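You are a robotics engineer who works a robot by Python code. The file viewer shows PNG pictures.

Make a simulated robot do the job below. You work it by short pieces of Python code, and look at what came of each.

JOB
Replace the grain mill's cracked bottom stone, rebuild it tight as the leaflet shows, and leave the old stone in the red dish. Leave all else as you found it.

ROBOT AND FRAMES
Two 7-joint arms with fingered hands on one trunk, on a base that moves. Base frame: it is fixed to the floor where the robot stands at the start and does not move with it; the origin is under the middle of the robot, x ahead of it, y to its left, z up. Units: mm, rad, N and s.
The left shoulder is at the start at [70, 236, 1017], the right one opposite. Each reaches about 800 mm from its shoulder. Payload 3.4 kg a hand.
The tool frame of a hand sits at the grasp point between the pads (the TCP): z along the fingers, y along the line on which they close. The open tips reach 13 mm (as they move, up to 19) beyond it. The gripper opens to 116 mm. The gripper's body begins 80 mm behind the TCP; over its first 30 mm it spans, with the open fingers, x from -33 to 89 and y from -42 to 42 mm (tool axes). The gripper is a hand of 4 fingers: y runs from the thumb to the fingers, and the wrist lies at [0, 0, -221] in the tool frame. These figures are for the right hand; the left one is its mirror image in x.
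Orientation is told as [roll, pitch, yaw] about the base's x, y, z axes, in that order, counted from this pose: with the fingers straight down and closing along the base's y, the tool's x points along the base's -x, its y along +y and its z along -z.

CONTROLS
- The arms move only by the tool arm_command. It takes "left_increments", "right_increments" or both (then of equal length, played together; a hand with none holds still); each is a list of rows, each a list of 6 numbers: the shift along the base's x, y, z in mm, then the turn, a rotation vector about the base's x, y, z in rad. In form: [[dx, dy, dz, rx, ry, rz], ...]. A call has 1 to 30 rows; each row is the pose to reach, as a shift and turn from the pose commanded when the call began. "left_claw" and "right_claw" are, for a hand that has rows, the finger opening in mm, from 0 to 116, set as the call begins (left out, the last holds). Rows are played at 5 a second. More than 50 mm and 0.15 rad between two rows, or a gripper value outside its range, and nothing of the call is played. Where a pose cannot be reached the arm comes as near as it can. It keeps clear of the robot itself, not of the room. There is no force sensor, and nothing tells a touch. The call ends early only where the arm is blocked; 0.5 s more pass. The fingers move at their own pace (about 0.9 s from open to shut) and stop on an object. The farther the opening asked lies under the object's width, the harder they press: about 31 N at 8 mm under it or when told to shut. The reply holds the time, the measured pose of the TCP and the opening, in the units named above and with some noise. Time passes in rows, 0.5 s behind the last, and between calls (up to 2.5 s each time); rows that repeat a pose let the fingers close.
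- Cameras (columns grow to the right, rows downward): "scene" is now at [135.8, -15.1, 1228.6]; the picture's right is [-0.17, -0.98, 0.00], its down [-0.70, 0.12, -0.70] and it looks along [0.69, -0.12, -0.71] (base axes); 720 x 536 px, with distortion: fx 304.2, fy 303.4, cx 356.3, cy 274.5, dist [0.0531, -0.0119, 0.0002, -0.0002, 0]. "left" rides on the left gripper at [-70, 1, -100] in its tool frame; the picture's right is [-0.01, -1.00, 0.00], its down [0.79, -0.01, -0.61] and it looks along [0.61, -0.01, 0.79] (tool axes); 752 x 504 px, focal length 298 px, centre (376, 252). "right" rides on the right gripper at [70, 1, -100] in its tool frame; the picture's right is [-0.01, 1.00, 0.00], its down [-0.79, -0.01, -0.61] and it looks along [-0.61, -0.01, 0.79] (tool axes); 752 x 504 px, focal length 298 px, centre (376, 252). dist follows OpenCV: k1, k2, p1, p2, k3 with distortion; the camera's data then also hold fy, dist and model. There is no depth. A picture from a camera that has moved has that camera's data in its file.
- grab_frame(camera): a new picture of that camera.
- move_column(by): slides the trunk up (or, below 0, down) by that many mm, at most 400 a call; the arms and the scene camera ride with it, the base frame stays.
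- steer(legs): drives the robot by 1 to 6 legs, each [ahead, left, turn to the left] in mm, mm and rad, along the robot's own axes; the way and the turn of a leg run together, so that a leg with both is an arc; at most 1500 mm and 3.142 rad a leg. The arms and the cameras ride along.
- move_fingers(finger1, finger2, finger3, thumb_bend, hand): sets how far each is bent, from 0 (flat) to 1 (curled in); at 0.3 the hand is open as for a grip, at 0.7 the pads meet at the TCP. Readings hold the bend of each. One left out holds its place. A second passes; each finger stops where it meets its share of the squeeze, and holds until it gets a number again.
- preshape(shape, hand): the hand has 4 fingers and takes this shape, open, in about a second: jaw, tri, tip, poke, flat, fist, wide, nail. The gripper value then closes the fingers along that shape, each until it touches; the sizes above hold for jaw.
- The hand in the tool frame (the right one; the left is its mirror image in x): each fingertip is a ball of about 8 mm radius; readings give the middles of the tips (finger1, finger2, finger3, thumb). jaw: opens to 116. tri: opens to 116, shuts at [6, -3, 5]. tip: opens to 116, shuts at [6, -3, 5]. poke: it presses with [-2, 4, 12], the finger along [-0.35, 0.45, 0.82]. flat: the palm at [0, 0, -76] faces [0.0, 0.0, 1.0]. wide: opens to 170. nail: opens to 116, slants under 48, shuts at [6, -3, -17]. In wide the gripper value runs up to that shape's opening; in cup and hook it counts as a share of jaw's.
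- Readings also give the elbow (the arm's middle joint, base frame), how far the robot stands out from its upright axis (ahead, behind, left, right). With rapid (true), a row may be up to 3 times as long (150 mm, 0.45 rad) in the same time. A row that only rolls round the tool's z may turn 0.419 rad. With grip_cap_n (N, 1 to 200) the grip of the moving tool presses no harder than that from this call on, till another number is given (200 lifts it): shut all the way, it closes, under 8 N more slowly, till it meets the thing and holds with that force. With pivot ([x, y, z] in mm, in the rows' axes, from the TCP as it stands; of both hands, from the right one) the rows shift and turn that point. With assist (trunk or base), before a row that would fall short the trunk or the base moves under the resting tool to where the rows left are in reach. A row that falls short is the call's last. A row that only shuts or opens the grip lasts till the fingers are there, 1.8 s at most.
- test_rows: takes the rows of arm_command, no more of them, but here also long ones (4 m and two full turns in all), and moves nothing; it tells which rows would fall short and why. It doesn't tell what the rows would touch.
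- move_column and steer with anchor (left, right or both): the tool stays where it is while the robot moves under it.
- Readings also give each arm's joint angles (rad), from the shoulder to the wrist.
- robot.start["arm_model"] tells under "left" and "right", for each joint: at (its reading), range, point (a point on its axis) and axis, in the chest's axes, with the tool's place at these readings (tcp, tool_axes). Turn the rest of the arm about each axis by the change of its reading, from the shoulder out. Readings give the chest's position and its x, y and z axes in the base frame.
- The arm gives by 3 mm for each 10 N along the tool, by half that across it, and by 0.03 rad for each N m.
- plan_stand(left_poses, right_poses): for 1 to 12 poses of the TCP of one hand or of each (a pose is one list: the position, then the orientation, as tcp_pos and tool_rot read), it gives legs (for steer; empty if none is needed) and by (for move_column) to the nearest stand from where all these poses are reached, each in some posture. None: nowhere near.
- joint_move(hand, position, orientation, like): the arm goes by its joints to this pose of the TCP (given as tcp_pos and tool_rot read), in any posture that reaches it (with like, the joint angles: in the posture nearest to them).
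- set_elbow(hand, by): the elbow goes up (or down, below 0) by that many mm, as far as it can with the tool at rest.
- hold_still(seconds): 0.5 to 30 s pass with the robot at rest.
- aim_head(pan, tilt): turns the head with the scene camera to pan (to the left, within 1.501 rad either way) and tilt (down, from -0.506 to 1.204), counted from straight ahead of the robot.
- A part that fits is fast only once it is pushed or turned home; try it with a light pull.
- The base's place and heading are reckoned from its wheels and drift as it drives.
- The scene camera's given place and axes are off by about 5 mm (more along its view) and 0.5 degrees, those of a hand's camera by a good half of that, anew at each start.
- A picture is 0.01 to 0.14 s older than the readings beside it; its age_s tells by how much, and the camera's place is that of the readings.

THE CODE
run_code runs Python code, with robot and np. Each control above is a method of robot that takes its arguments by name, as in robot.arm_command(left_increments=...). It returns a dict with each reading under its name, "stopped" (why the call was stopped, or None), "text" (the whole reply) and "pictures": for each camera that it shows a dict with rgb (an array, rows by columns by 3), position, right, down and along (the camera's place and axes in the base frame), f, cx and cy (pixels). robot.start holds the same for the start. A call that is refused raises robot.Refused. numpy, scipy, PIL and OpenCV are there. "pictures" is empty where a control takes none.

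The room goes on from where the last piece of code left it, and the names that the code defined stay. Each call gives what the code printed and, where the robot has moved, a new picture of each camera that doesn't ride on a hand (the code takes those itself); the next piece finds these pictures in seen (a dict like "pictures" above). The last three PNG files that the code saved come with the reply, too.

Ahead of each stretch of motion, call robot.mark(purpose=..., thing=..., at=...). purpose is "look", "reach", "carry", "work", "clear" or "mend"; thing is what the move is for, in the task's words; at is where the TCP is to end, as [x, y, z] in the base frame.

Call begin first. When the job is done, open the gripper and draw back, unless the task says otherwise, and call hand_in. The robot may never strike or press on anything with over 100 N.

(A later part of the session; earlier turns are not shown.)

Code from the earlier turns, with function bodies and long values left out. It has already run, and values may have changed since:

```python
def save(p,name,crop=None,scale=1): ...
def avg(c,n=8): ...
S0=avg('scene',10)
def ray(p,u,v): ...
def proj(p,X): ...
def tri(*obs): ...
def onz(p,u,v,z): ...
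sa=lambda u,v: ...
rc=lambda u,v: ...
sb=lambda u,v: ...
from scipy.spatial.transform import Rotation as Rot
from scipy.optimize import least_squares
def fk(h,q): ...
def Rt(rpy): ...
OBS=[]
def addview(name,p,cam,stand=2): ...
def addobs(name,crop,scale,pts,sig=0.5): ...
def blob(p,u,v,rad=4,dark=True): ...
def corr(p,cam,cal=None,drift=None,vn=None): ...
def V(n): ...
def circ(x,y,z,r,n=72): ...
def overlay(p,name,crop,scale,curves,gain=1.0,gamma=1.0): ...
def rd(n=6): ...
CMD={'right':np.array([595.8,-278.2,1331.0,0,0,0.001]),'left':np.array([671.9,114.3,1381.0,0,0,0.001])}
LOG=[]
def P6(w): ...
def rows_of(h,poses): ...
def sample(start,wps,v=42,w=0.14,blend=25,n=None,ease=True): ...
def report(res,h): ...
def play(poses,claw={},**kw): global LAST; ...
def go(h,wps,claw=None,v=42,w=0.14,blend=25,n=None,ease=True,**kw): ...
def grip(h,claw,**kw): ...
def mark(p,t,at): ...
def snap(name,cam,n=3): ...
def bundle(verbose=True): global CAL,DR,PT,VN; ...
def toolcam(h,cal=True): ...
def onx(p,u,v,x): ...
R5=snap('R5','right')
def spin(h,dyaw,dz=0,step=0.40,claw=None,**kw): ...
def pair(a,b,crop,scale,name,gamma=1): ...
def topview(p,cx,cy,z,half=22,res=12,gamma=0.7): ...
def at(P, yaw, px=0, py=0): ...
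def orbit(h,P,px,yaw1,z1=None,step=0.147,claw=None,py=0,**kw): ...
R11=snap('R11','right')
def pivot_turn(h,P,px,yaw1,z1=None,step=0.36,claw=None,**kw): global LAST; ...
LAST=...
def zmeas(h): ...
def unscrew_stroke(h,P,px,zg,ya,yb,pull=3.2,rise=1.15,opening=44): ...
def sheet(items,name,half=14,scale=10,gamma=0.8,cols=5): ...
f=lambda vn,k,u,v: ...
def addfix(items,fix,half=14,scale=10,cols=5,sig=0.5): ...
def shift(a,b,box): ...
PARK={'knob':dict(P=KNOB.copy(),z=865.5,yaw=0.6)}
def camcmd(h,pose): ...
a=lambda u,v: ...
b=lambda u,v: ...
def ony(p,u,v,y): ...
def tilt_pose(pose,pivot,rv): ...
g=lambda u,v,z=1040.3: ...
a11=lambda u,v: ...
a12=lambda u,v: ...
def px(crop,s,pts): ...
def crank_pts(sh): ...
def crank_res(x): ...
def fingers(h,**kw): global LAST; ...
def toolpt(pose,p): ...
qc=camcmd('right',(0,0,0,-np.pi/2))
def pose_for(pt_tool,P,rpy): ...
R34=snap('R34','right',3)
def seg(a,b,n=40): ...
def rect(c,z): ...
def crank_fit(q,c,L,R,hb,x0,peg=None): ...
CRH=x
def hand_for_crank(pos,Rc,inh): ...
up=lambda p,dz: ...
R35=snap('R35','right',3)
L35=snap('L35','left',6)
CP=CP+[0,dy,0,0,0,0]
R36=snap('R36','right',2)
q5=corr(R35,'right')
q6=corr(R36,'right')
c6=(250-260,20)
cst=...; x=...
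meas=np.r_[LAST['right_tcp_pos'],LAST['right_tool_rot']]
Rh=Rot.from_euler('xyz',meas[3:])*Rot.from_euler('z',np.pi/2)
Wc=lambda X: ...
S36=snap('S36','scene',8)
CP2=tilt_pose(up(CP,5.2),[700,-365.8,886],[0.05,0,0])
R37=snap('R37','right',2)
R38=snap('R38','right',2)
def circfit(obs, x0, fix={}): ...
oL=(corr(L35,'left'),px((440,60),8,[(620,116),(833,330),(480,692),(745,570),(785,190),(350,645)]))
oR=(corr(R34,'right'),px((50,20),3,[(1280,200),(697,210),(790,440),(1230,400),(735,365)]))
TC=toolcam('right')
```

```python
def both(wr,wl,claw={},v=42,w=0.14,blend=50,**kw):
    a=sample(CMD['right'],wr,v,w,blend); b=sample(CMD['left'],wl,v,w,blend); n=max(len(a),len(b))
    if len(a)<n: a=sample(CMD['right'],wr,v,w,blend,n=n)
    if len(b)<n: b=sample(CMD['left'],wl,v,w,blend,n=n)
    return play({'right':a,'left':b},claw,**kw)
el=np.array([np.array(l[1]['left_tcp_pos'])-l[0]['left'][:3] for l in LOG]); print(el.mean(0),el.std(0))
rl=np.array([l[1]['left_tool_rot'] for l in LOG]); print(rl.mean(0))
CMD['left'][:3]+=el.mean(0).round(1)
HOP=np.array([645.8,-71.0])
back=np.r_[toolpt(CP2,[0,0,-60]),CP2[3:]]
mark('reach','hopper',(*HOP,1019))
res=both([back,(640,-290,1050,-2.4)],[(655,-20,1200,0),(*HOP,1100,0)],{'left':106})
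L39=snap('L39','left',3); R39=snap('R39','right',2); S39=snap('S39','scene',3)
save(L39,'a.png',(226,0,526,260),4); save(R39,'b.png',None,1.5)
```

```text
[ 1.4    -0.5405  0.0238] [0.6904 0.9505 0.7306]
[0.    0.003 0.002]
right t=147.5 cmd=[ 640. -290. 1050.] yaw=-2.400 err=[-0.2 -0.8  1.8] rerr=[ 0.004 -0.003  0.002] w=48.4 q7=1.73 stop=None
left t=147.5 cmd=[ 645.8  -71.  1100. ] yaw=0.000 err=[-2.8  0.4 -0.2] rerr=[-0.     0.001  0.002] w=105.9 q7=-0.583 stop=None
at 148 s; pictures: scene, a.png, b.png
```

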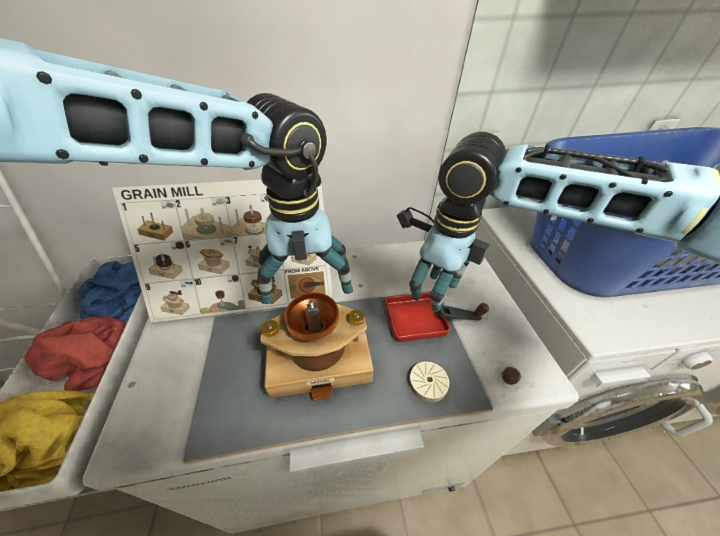

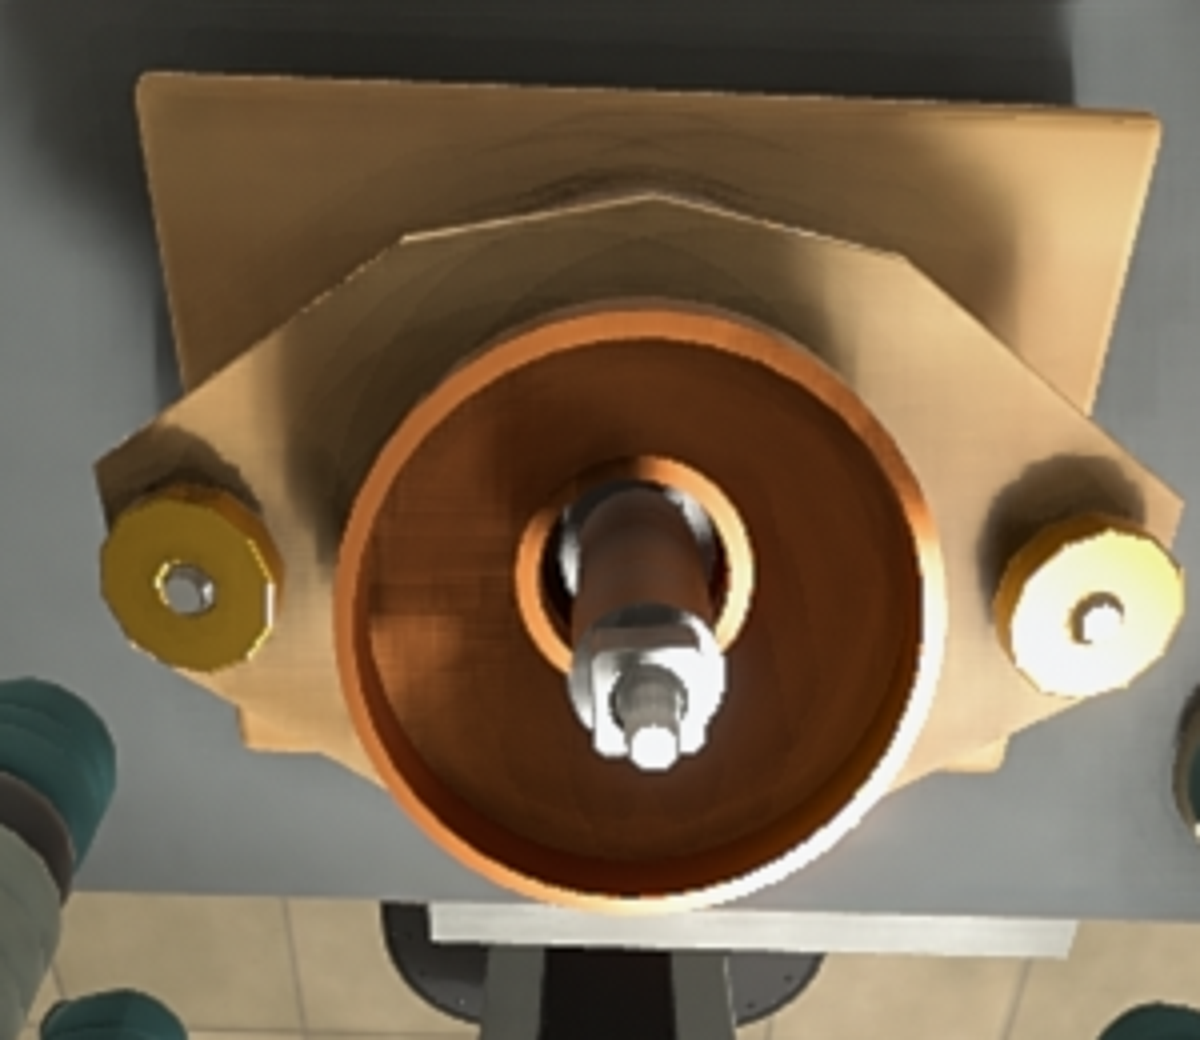

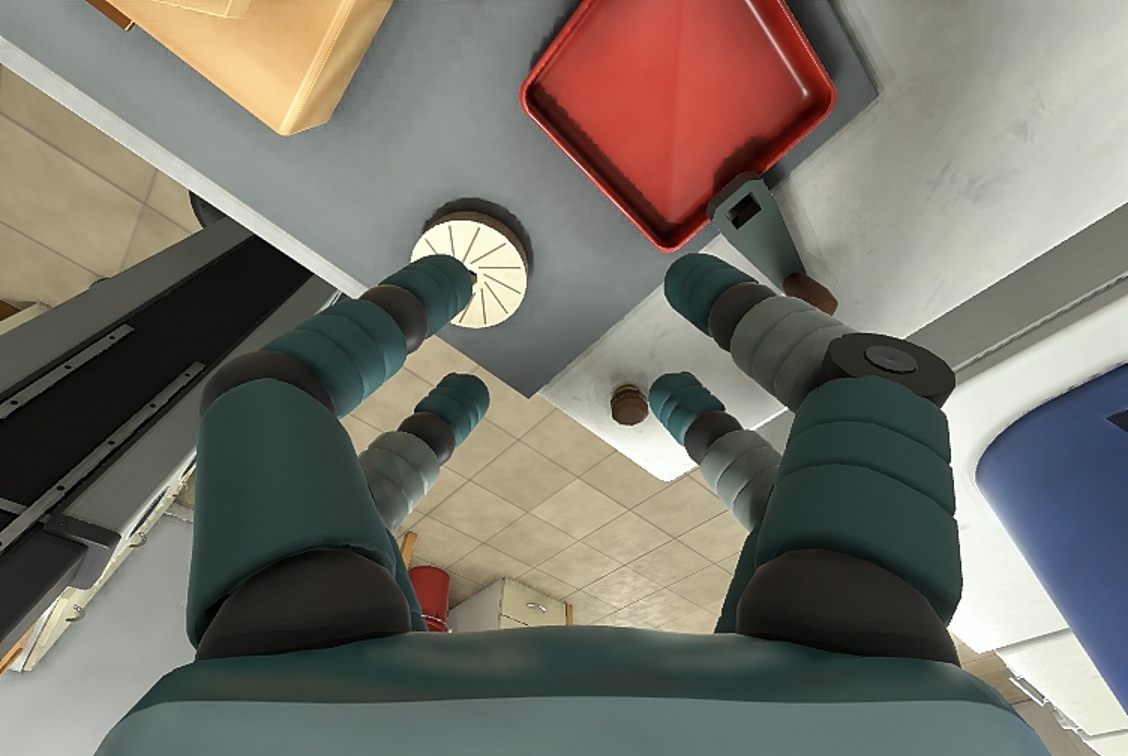

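```python
addobs('L39',(226,0),4,dict(studL=(185,594),studR=(1103,622),spin=(653,747),cv0=(650,195),cv1=(403,239),cv2=(900,256),cv3=(95,467),cv4=(1184,502)))
addobs('L39',(226,0),4,dict(BL=(141,76),BR=(1160,118)),0.9)
addobs('R4',(230,5),3.5,dict(cv0=(485,145),cv1=(283,200),cv2=(694,176),cv3=(48,410),cv4=(955,361)))
addobs('R5',(200,130),12,dict(cv3=(150,200),studL=(462,655)))
addobs('R11',(210,150),12,dict(cv5=(158,243)))
addobs('R11',(0,0),1.6,dict(cv6=(604,153),cv7=(491,175),cv8=(725,181),cv9=(851,276)),0.7)
addobs('R12',(0,0),1.6,dict(cv4=(806,101),cv2=(604,128),cv0=(505,190)),0.8)
addobs('R2',(420,30),6,dict(cv5=(203,505),cv9=(1025,510)),0.7)
addobs('S0',(270,85),7,dict(cv5=(876,552),cv9=(92,600),cv6=(520,655)),1.0)
addobs('R24',(226,0),4,dict(cv5=(529,846),cv4=(671,847)),0.7)
OBS[:]=[o for o in OBS if not(o[1] in('cA','cB','cC','cD','htop') and o[0] in('R24','L20'))]
bundle()
q=V('L39'); print(VN['L39'])
print('hopper',circfit([(q,px((226,0),4,[(334,620),(947,620),(640,913),(420,840),(860,830),(640,308),(430,398),(860,400)])),(corr(R34,'right'),oR[1])],[646,-72,1022,47]))
print('throat',circfit([(q,px((226,0),4,[(516,570),(753,570),(635,455),(550,490),(720,490),(550,660),(725,650)]))],[646,-72,990,20],{'z':992}))
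nl=[(q,px((226,0),4,[(100,573),(118,530),(160,500),(208,503),(250,528),(274,575),(268,625),(238,662),(195,674),(148,660),(113,622)])),(V('R5'),px((200,130),12,[(157,518),(228,375),(362,316),(527,335),(683,440),(785,578),(185,660),(300,798)]))]
print('nutL top',circfit(nl,[647,5,996,14.5]),circfit(nl,[647,5,996,14.5],{'x':PT['studL'][0],'y':PT['studL'][1]}))
print('nutL bottom',circfit([(V('R5'),px((200,130),12,[(432,238),(598,258),(745,355),(845,490)]))],[647,5,985,14.5],{'x':PT['studL'][0],'y':PT['studL'][1],'r':14.4}))
fx={'x':PT['studR'][0],'y':PT['studR'][1]}
print('nutR top',circfit([(V('R11'),px((210,150),12,[(157,560),(230,452),(372,402),(520,420),(665,513),(760,655)]))],[645,-150,996,14.5],fx),circfit([(V('R11'),px((210,150),12,[(425,315),(585,335),(720,420),(812,560)]))],[645,-150,985,14.5],dict(fx,r=14.4)))
```

```text
scene [-4.5787  0.7354 11.469  -0.0056  0.0072 -0.0029] sd [1.6233 2.086  1.7499 0.0032 0.0029 0.0023]
left [-3.9148  0.3776 -2.1565 -0.0011 -0.0034 -0.0013] sd [0.8808 1.2273 1.6091 0.0022 0.0021 0.0022]
right [-0.7956  0.0832  1.6097 -0.0019  0.0007  0.0035] sd [0.2892 1.1099 1.4701 0.0013 0.0014 0.0017]
studL [647.6   5.6 998.8] [0.4 0.4 1.9]
knob [ 645.8  -71.8 1063.8] [0.3 0.2 1.8]
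FR [ 576.4 -169.1  912.4] [0.5 0.6 2.1]
FL [578.9  27.4 912.6] [0.6 0.8 2.3]
BR [ 712.9 -171.6  912.1] [0.5 0.8 2.8]
hole [ 556.4 -280.4  876.7] [0.5 0.6 2. ]
studR [ 645.1 -150.3  998.3] [0.3 0.3 1.9]
dot1 [ 847.8 -198.2  849.9] [1.3 0.7 2.6]
dot2 [ 964.8 -202.8  849.3] [2.  0.9 2.9]
dot3 [664.2 296.1 850.8] [0.9 1.2 2.2]
BL [716.8  24.1 913.3] [0.5 1.6 4.1]
htop [ 644.7 -157.8 1073.5] [0.5 0.6 2.1]
matFR [ 492.5 -382.   858.3] [0.6 0.6 2. ]
matBL [799.5 161.2 856.6] [ 4.1 13.3 14.7]
spin [ 646.5  -71.8 1053.8] [0.4 0.3 2. ]
cv0 [702.6 -72.2 970.6] [0.4 0.4 3. ]
cv1 [695.6 -30.7 962.4] [ 1.   2.1 12.3]
cv2 [ 694.9 -112.7  972.8] [0.4 0.5 3. ]
cv3 [662.9  23.5 979.2] [1.  1.8 4.2]
cv4 [ 660.  -166.5  981. ] [0.5 0.7 2.5]
cv5 [ 629.  -167.5  978.9] [0.5 0.6 2.1]
cv6 [587.9 -71.9 982.4] [0.6 0.5 2.6]
cv9 [631.7  23.3 981.1] [0.9 1.2 2.6]
big [('R0', 'FR', array([1. , 0.2])), ('R11', 'FR', array([-0.7, -1.1])), ('R2', 'knob', array([0.7, 1.7])), ('R2', 'cv9', array([-0.3, -1. ])), ('R24', 'FR', array([ 1. , -0.5])), ('R4', 'BR', array([ 1.3, -0.2])), ('R5', 'studL', array([-1. ,  0.5])), ('R5', 'studL', array([ 1.2, -1.4])), ('S0', 'knob', array([-1. , -1.6]))]
[ 0.0142  0.1383 -0.1123  0.0001  0.0003  0.0006]
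hopper (array([ 646.06,  -70.34, 1021.79,   46.61]), np.float64(2.77))
throat (array([648.47, -70.41, 992.  ,  20.45]), np.float64(0.18))
nutL top (array([ 648.85,    4.14, 1000.23,   14.52]), np.float64(1.45)) (array([647.61,   5.57, 997.  ,  14.79]), np.float64(1.9))
nutL bottom (array([647.61,   5.57, 986.33,  14.4 ]), np.float64(0.52))
nutR top (array([ 645.08, -150.29,  995.48,   14.85]), np.float64(0.36)) (array([ 645.08, -150.29,  984.15,   14.4 ]), np.float64(0.39))
at 148 s; pictures: none, as the robot has not moved
```

```python
CMD['left'][:3]+=[-1.9,0.3,0]
HOP=np.array([646.2,-70.6])
mark('reach','hopper',(*HOP,1019))
go('left',[(*HOP,1060,0),(*HOP,1019,0)],v=26)
L40=snap('L40','left',2)
res=play({'left':[CMD['left'].copy()]*3},{'left':79}); print(res['left_fingertips'])
L41=snap('L41','left',2)
pair(L40,L41,(176,40,576,400),1.7,'a.png',0.8)
```

```text
left t=149.1 cmd=[ 646.2  -70.6 1019. ] yaw=0.000 err=[0.4 0.7 1.9] rerr=[0.002 0.003 0.002] w=105.9 q7=-0.529 stop=None
left t=150.7 cmd=[ 646.2  -70.6 1019. ] yaw=0.000 err=[0.7 0.8 1.7] rerr=[0.002 0.003 0.002] w=81.6 q7=-0.529 stop=None
[[-19.8, 47.4, 4.6], [18.9, 49.0, 5.3], [19.9, -47.8, 5.1], [-18.2, -47.8, 4.2]]
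at 151 s; pictures: scene, a.png
```

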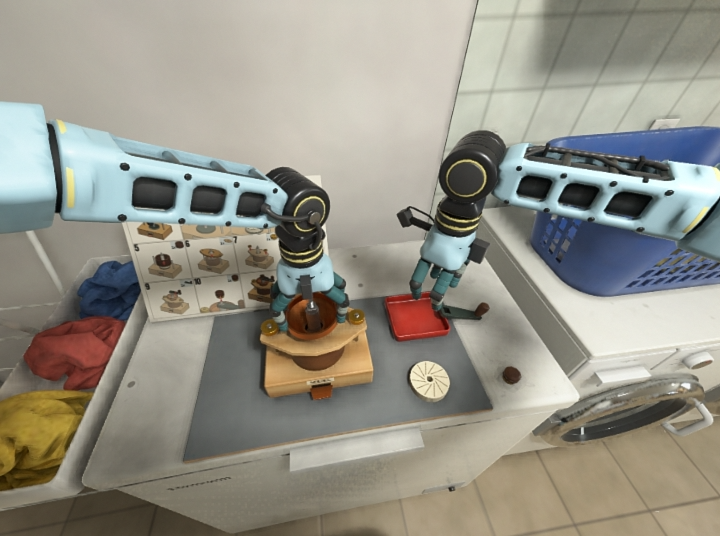

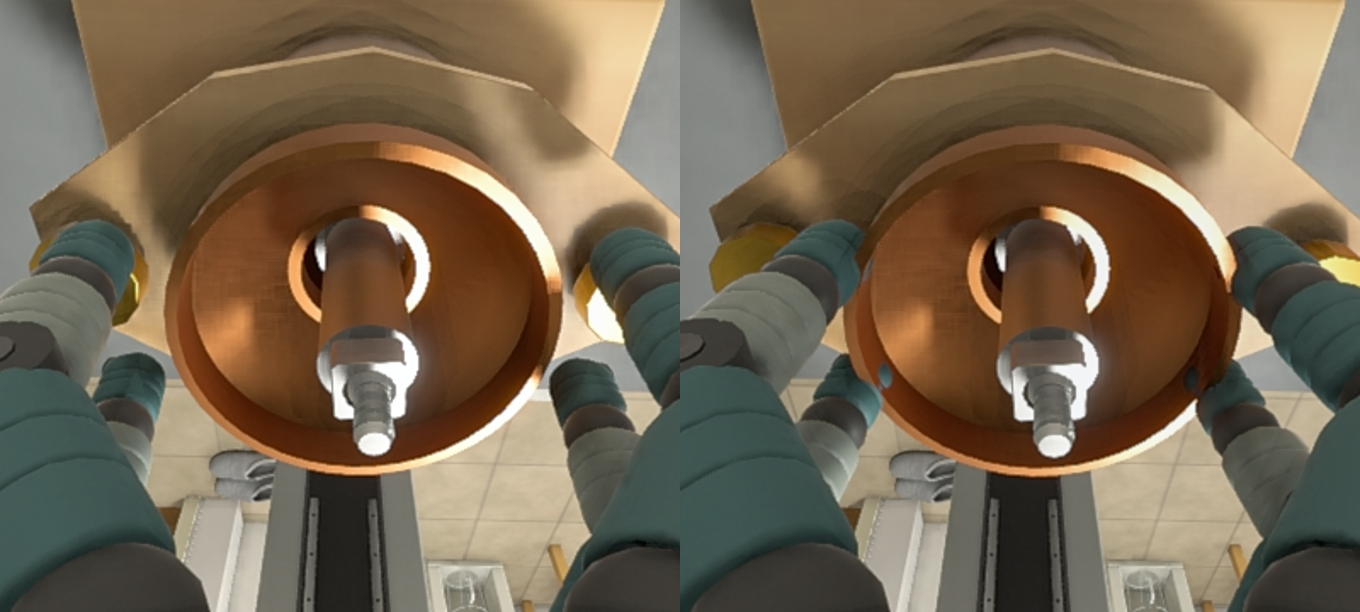

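```python
mark('carry','hopper',(*HOP,1110))
res=play({'left':[CMD['left'].copy()]*2+sample(CMD['left'],[(*HOP,1110,0)],v=20)},{'left':73}); print(res['left_fingertips'])
L42=snap('L42','left',2); S42=snap('S42','scene',6)
pair(L41,L42,(176,0,576,400),1.7,'a.png',0.8); save(S42,'b.png',(245,230,405,400),6)
```

```text
left t=153.0 cmd=[ 646.2  -70.6 1110. ] yaw=0.000 err=[-1.1 -0.8  0.3] rerr=[-0.     0.001  0.002] w=79.1 q7=-0.567 stop=None
[[-19.8, 47.4, 4.6], [18.9, 49.0, 5.3], [19.0, -46.9, 5.1], [-19.6, -46.3, 3.7]]
at 153 s; pictures: scene, a.png, b.png
```

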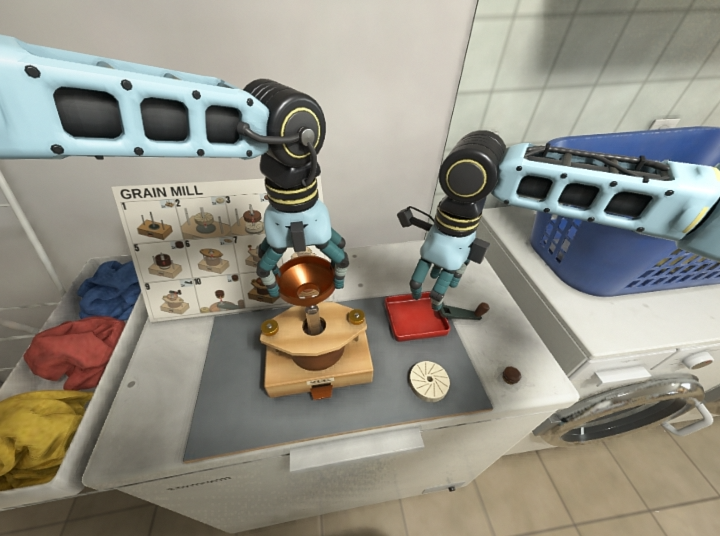

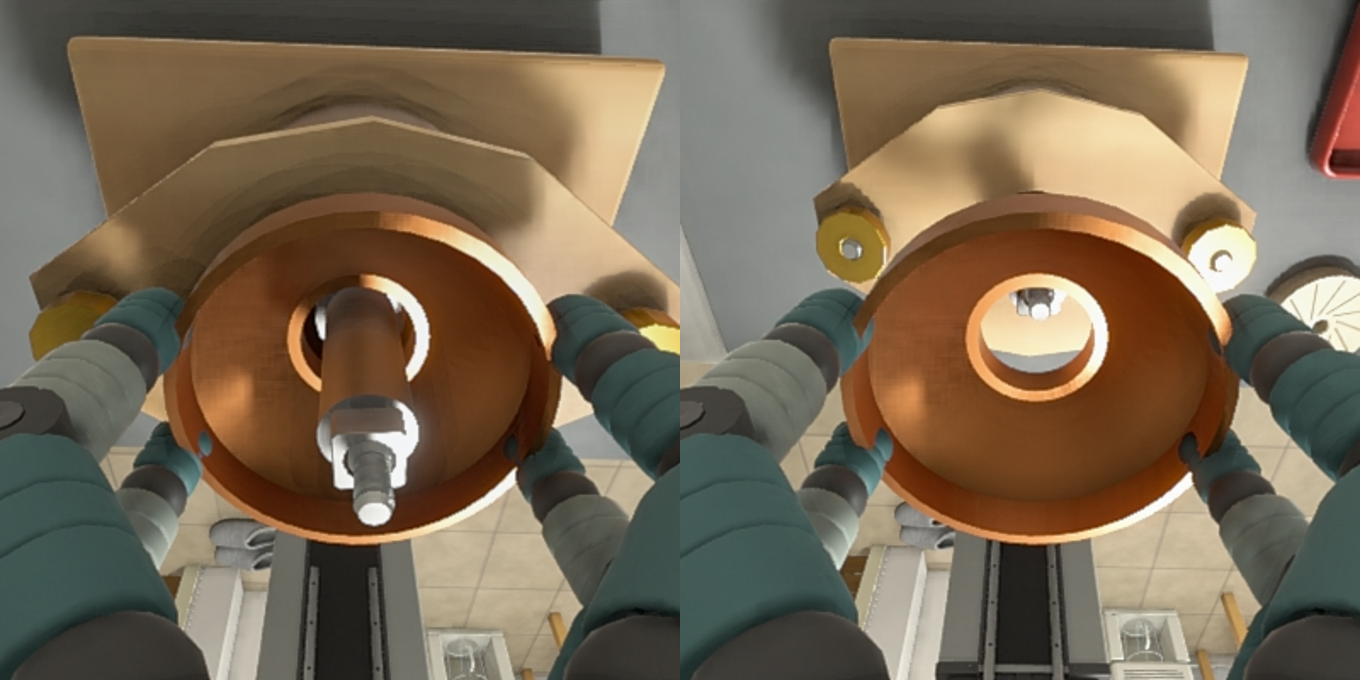

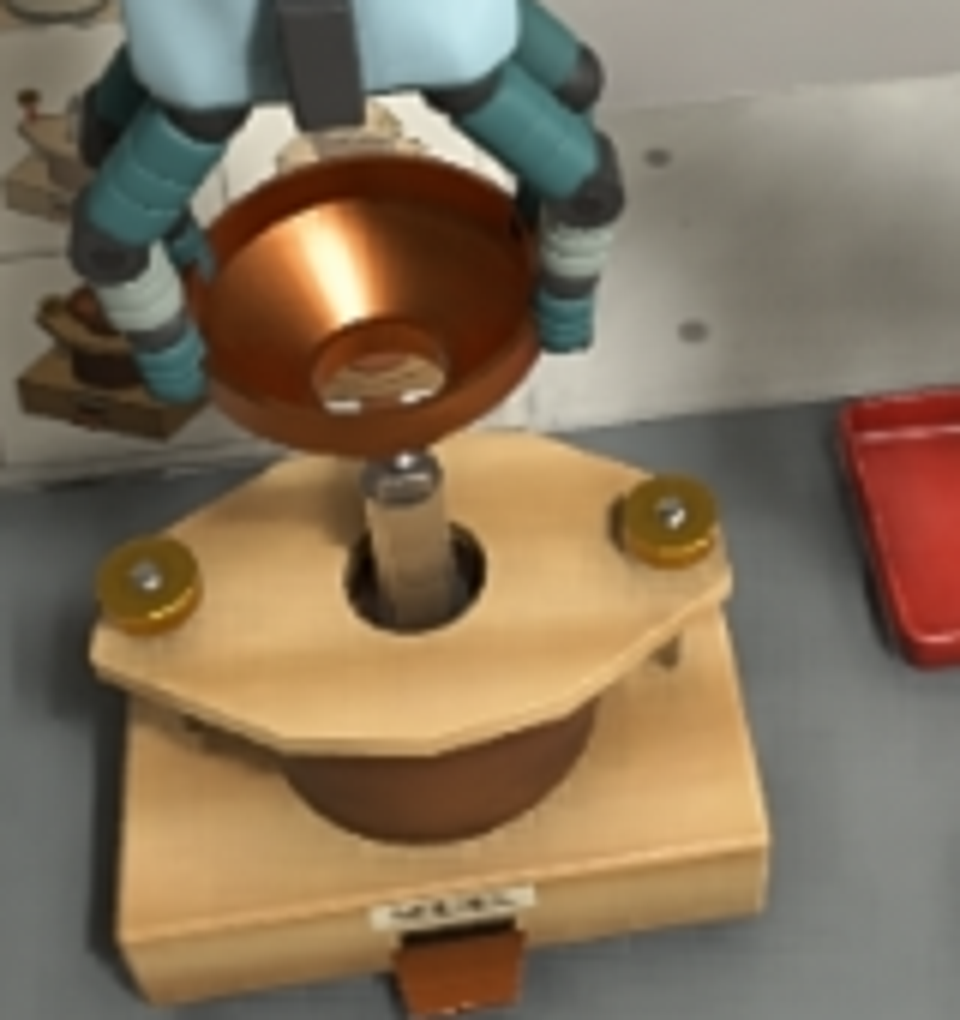

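```python
def nutpose(h,P,zc,yaw,phi=0.22,py=0):
    s=1 if h=='right' else -1
    return pose_for([-19*s,py,4.5],[P[0],P[1],zc],np.array([0,phi*s,yaw]))
NR=np.array([645.2,-150.3]); NL=np.array([647.6,5.5])
HP=np.array([690.,200.])
tp=[nutpose('right',NR,1030,-3.5)]+[nutpose('right',NR,991,y) for y in np.linspace(-3.5,2.5,16)]
print(robot.test_rows(right_increments=rows_of('right',tp))['text'])
mark('carry','hopper',(*HP,889))
res=both([nutpose('right',(640,-230),1060,-2.9,0.1),nutpose('right',NR,1030,-3.45)],[(660,60,1112,0),(*HP,1040,0),(*HP,898,0)],{'right':44})
L43=snap('L43','left',2); R43=snap('R43','right',3)
save(L43,'a.png',None,1.5); save(R43,'b.png',(250,110,510,390),4)
```

```text
right hand would fall short: row 1, 2, 3, 4, 10, 11, 12, 13, 14, 15, 16, 17 (row 1: the arm would meet the other arm; short by 4.0 mm and 0.035 rad; the last pose is in reach with the trunk moved by -350.0 mm; with assist the robot looks for a place from which the rows are in reach)
right fingertips at the last pose, as now bent (base frame): [[656.0, -198.0, 999.0], [626.0, -176.0, 992.0], [665.0, -125.0, 991.0], [694.0, -147.0, 1000.0]]
right t=157.5 cmd=[ 661.9 -155.6 1038.5] yaw=-3.450 err=[-0.   0.5  0.8] rerr=[-0.005  0.001  0.003] w=44.2 q7=3.016 stop=None
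left t=157.5 cmd=[690. 200. 898.] yaw=0.000 err=[ 0.6  0.4 -0.9] rerr=[-0.     0.003  0.002] w=78.9 q7=-0.942 stop=None
at 158 s; pictures: scene, a.png, b.png
```

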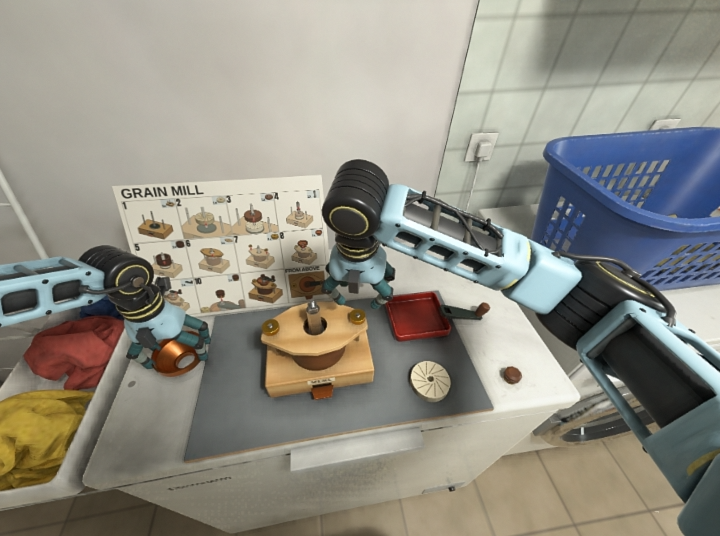

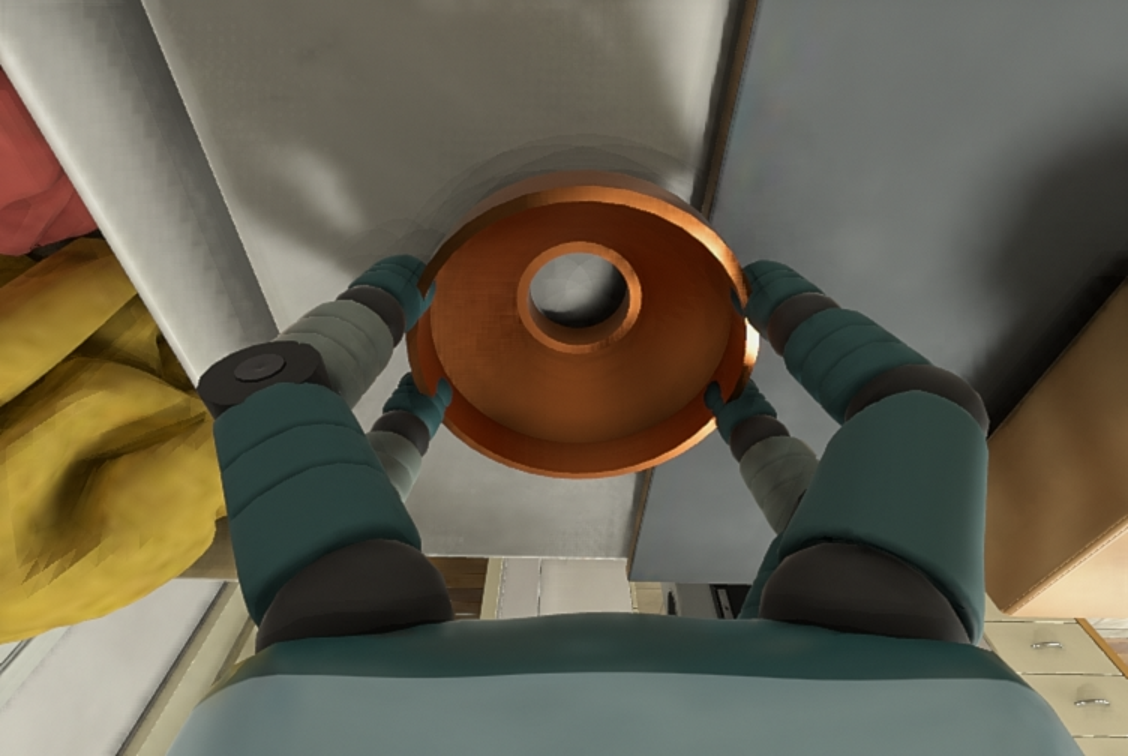

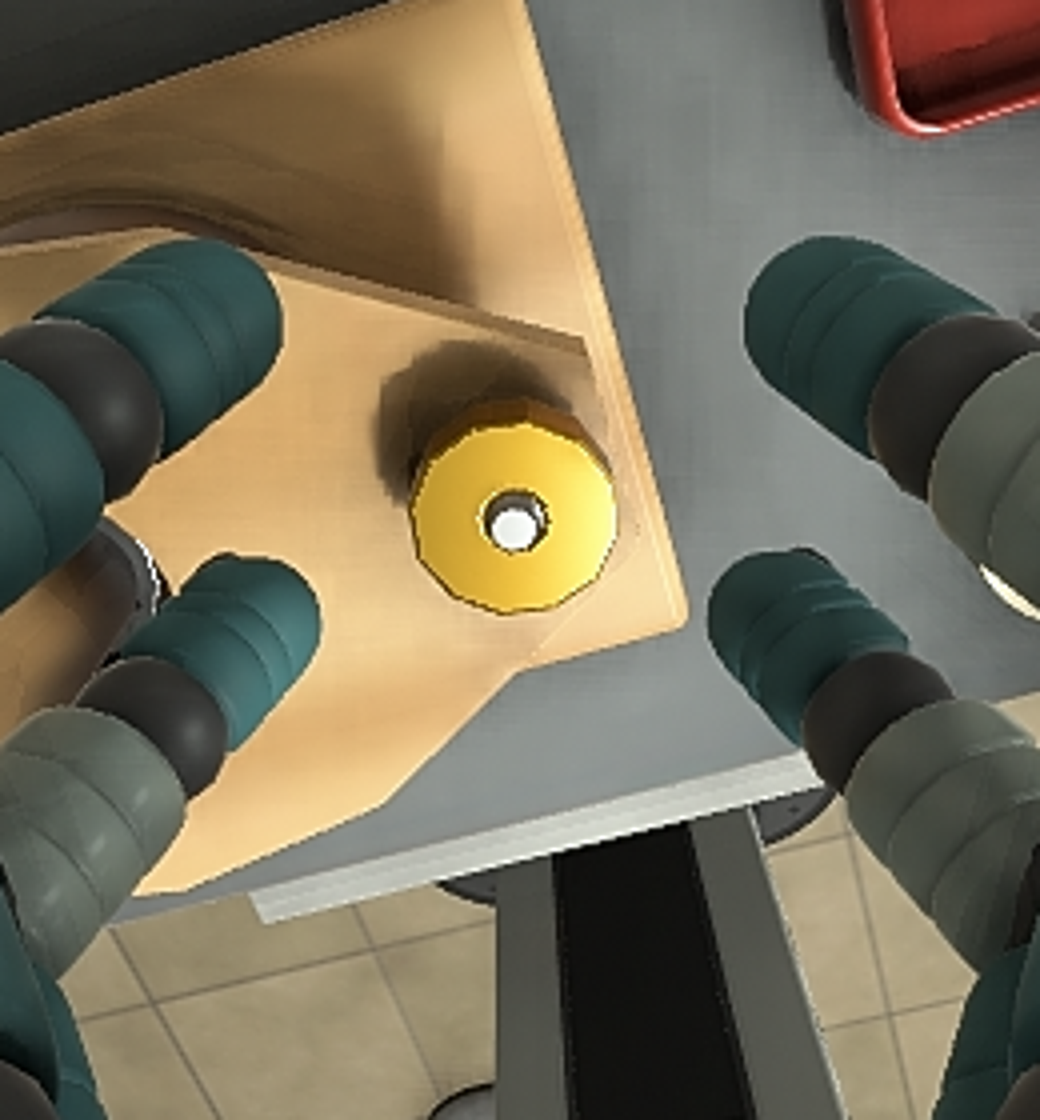

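```python
res=play({'left':[P6((*HP,z,0)) for z in (893,890,888,887)]})
L44=snap('L44','left',2); print(shift(L43,L44,(330,150,440,240)),shift(L43,L44,(455,0,520,110)))
addobs('R43',(250,110),4,dict(studR=(514,527),cv4=(586,356)))
bundle(False); print({k:PT[k].round(1) for k in ('studR','studL','cv4','cv5','spin')},VN['R43'])
print('nut top',circfit([(V('R43'),px((250,110),4,[(411,505),(428,462),(466,432),(514,422),(562,434),(600,466),(617,510),(607,556),(574,595),(526,613),(476,606),(436,576)]))],[645,-150,996,14.5],{'z':995.7}))
tp=[nutpose('right',NR,991,y) for y in np.linspace(-3.3,2.5,16)]
print(robot.test_rows(right_increments=rows_of('right',tp))['text'],LAST['right_elbow'],LAST['right_joint angles'])
```

```text
left t=158.8 cmd=[690. 200. 887.] yaw=0.000 err=[ 0.2 -1.1  8.2] rerr=[ 0.003 -0.003  0.001] w=78.8 q7=-0.946 stop=None
(array([-0.03,  1.96], dtype=float32), 0.986) (array([ 0.34, -4.02], dtype=float32), 0.993)
{'studR': array([ 645. , -150.2,  997.8]), 'studL': array([647.6,   5.6, 998.2]), 'cv4': array([ 660. , -166.4,  980.7]), 'cv5': array([ 629. , -167.5,  978.3]), 'spin': array([ 646.5,  -71.7, 1053.2])} [ 0.3202 -0.3286 -0.2039 -0.0005 -0.0005  0.    ]
nut top (array([ 644.87, -150.15,  995.7 ,   14.46]), np.float64(0.73))
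every row is in reach
right fingertips at the last pose, as now bent (base frame): [[657.0, -197.0, 1000.0], [627.0, -174.0, 991.0], [663.0, -126.0, 991.0], [693.0, -148.0, 1000.0]] [486.2, -402.3, 1163.1] [1.208, 0.435, -1.121, 1.766, 1.058, -1.89, 3.012]
at 159 s; pictures: scene
```

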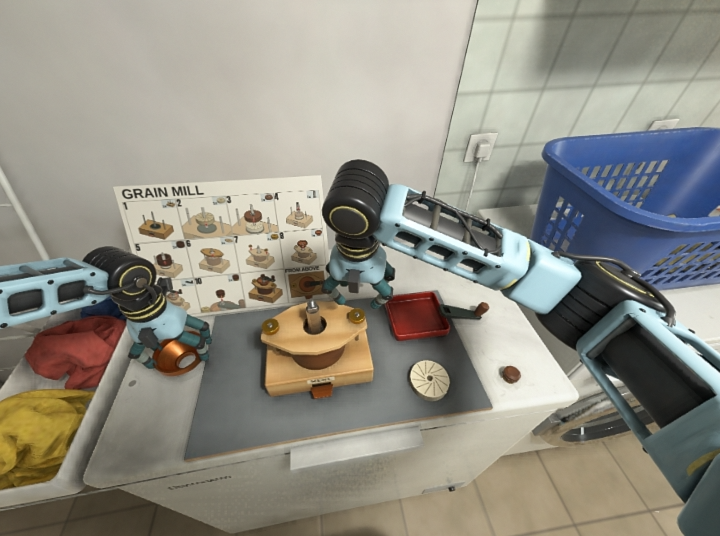

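```python
PARK['hopper']=dict(P=HP.copy(),z=895.6,yaw=0)
NR=np.array([645.0,-150.2])
mark('clear','hopper',(*HP,960))
res=play({'left':[P6((*HP,z,0)) for z in (893,895.4)]})
res=play({'left':[CMD['left'].copy()]*2},{'left':104})
L45=snap('L45','left',2)
mark('reach','right nut',nutpose('right',NR,991,-3.3))
res=both([nutpose('right',NR,1008,-3.33),nutpose('right',NR,991,-3.3)],[(*HP,935,0),(675,200,1010,-0.5)],v=25,blend=20)
R45=snap('R45','right',2)
res=grip('right',0); print(res['right_fingertips'])
R46=snap('R46','right',2)
pair(R45,R46,(280,150,480,370),3.4,'a.png',0.8); pair(L44,L45,(226,80,546,340),2.1,'b.png',0.8)
```

```text
left t=159.4 cmd=[690.  200.  895.4] yaw=0.000 err=[ 0.2 -1.7  1.8] rerr=[0.003 0.    0.002] w=78.8 q7=-0.939 stop=None
left t=160.8 cmd=[690.  200.  895.4] yaw=0.000 err=[ 0.  -1.9  1.6] rerr=[-0.001  0.001  0.003] w=103.5 q7=-0.941 stop=None
right t=162.9 cmd=[ 662.3 -153.   999.5] yaw=-3.300 err=[-0.  -0.3  0.4] rerr=[-0.001  0.003 -0.007] w=44.0 q7=2.875 stop=None
left t=162.9 cmd=[ 675.  200. 1010.] yaw=-0.500 err=[ 0.  -0.6 -0.4] rerr=[-0.006 -0.002 -0.001] w=103.6 q7=-1.408 stop=None
right t=168.0 cmd=[ 662.3 -153.   999.5] yaw=-3.300 err=[-0.  -0.5 -0. ] rerr=[-0.001  0.003 -0.007] w=7.6 q7=2.876 stop=None
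[[18.7, 6.0, 3.8], [-19.3, 19.3, 3.4], [-19.2, -17.3, 3.8], [19.2, -3.3, 3.0]]
at 169 s; pictures: scene, a.png, b.png
```

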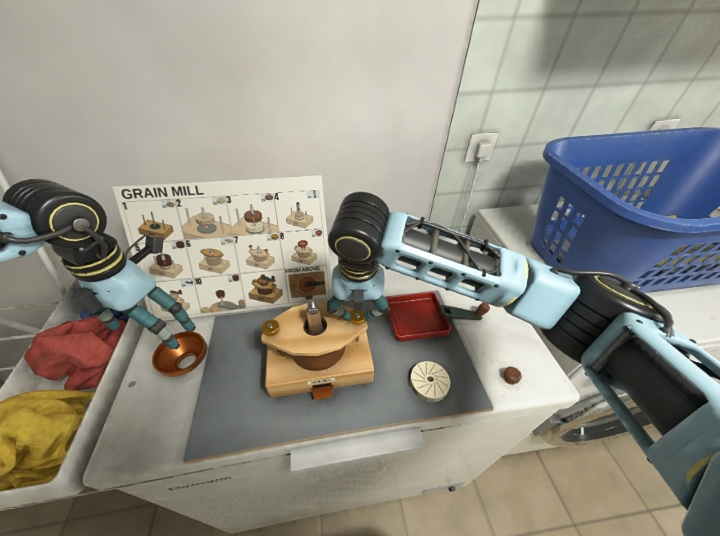

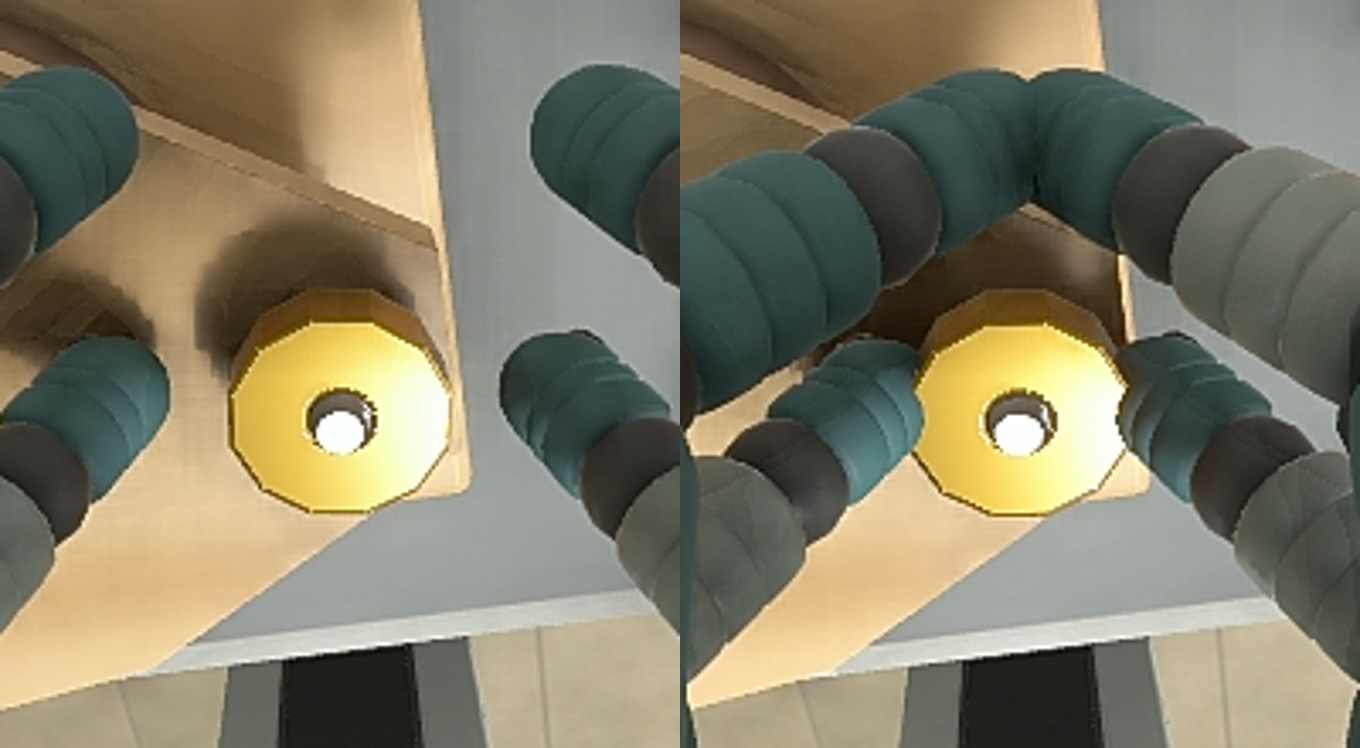

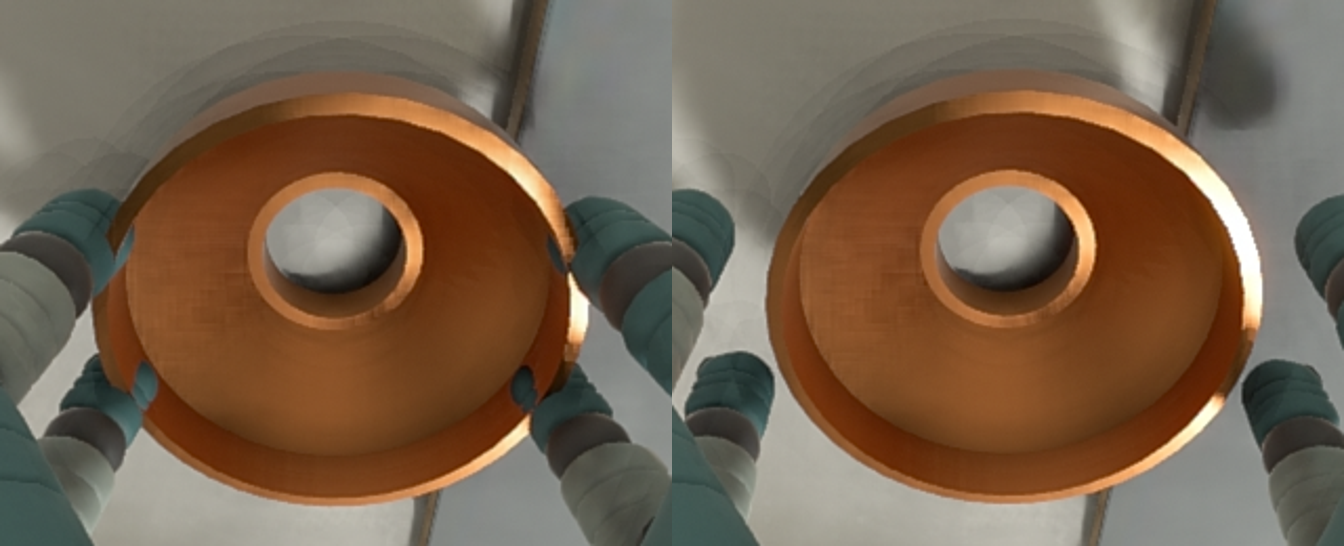

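```python
def nutturn(h,P,z0,z1,yaw1,step=0.14,claw=None,pull=0,phi=0.22,**kw):
    y0=CMD[h][5]; n=int(np.ceil(abs(yaw1-y0)/step-1e-6))
    ps=[nutpose(h,P,z0+(z1-z0)*i/n+pull*min(1,i/5),y0+(yaw1-y0)*i/n,phi) for i in range(1,n+1)]
    return play({h:ps},{h:claw},rapid=bool(step>0.149),**kw)
mark('work','right nut',nutpose('right',NR,994,2.35))
res=nutturn('right',NR,991,991.2,-1.99,step=0.12); print(res['right_fingertips'])
R47=snap('R47','right',2); S47=snap('S47','scene',3)
pair(R46,R47,(280,150,480,370),3.4,'a.png',0.8); pair(S42,S47,(245,260,405,410),4,'b.png')
```

```text
right t=171.6 cmd=[ 652.1 -134.2  999.7] yaw=-1.990 err=[-0.4  1.1  0.7] rerr=[0.004 0.001 0.002] w=7.6 q7=1.522 stop=None
[[18.7, 6.0, 3.8], [-19.3, 19.3, 3.4], [-19.2, -17.3, 3.8], [19.2, -3.3, 3.0]]
at 173 s; pictures: scene, a.png, b.png
```

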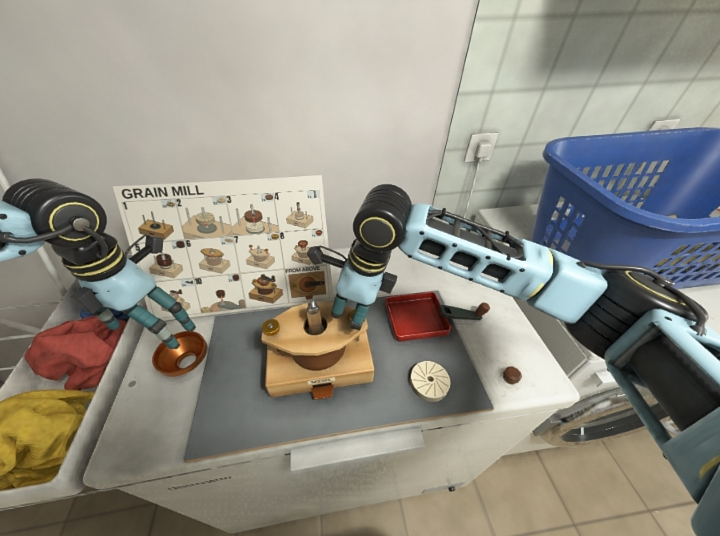

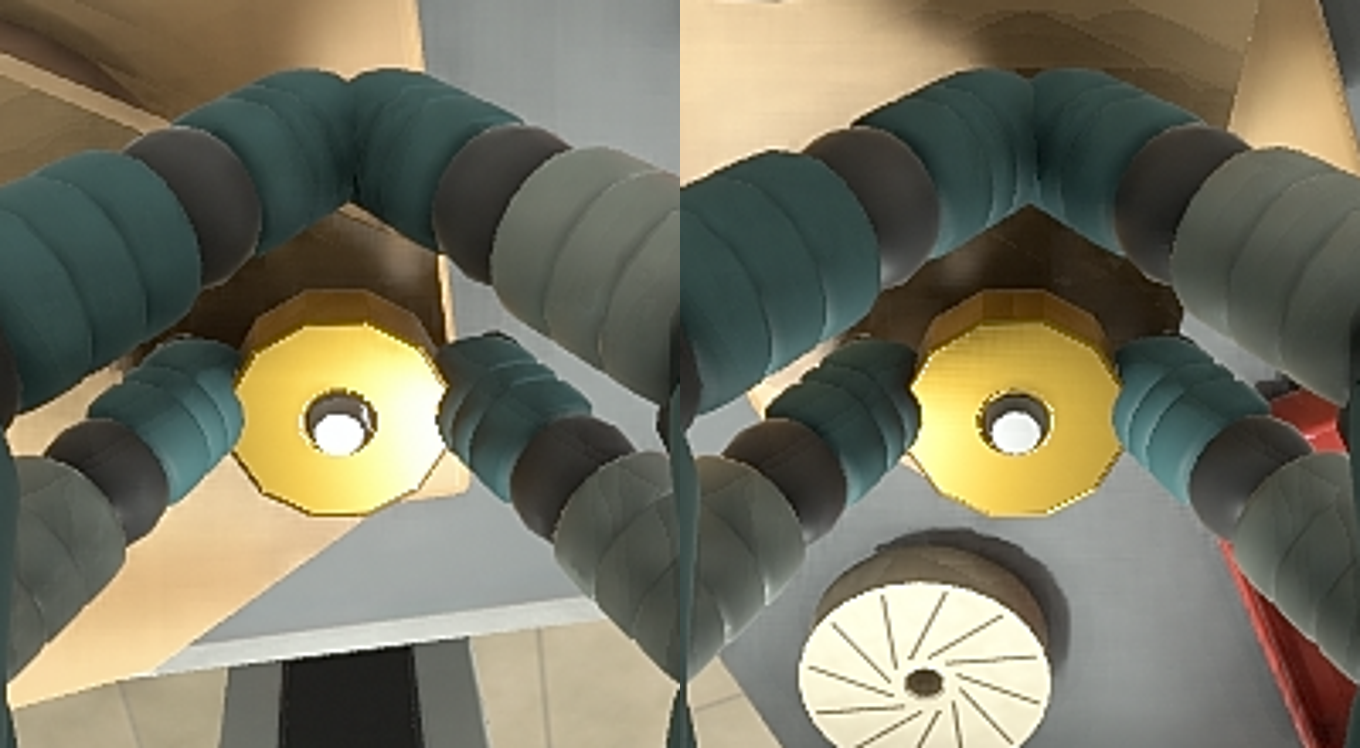

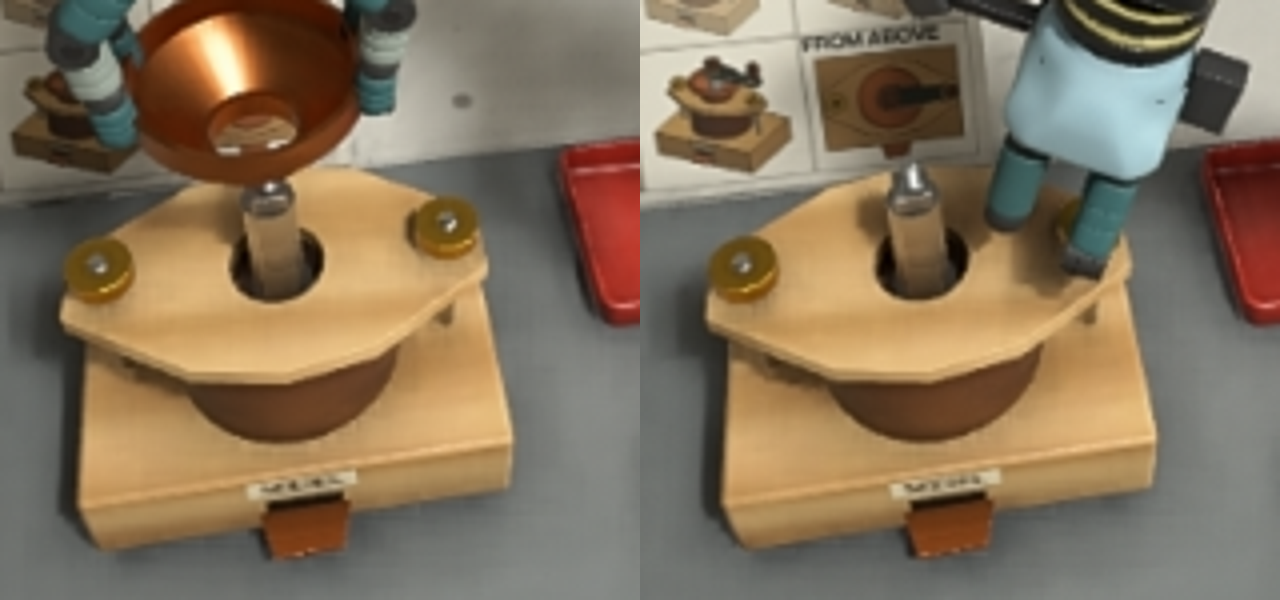

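```python
res=nutturn('right',NR,991.2,992,2.35,step=0.17,pull=2.5); print(res['right_fingertips'])
R48=snap('R48','right',2)
pair(R47,R48,(280,150,480,370),3.4,'a.png',0.8)
```

```text
right t=181.0 cmd=[ 657.3 -162.7 1003. ] yaw=2.350 err=[-1.4 -0.7 -2.2] rerr=[-0.002 -0.001  0.005] w=7.6 q7=-2.676 stop=None
[[18.7, 6.0, 3.8], [-19.3, 19.3, 3.4], [-19.2, -17.3, 3.8], [19.2, -3.3, 3.0]]
at 182 s; pictures: scene, a.png
```

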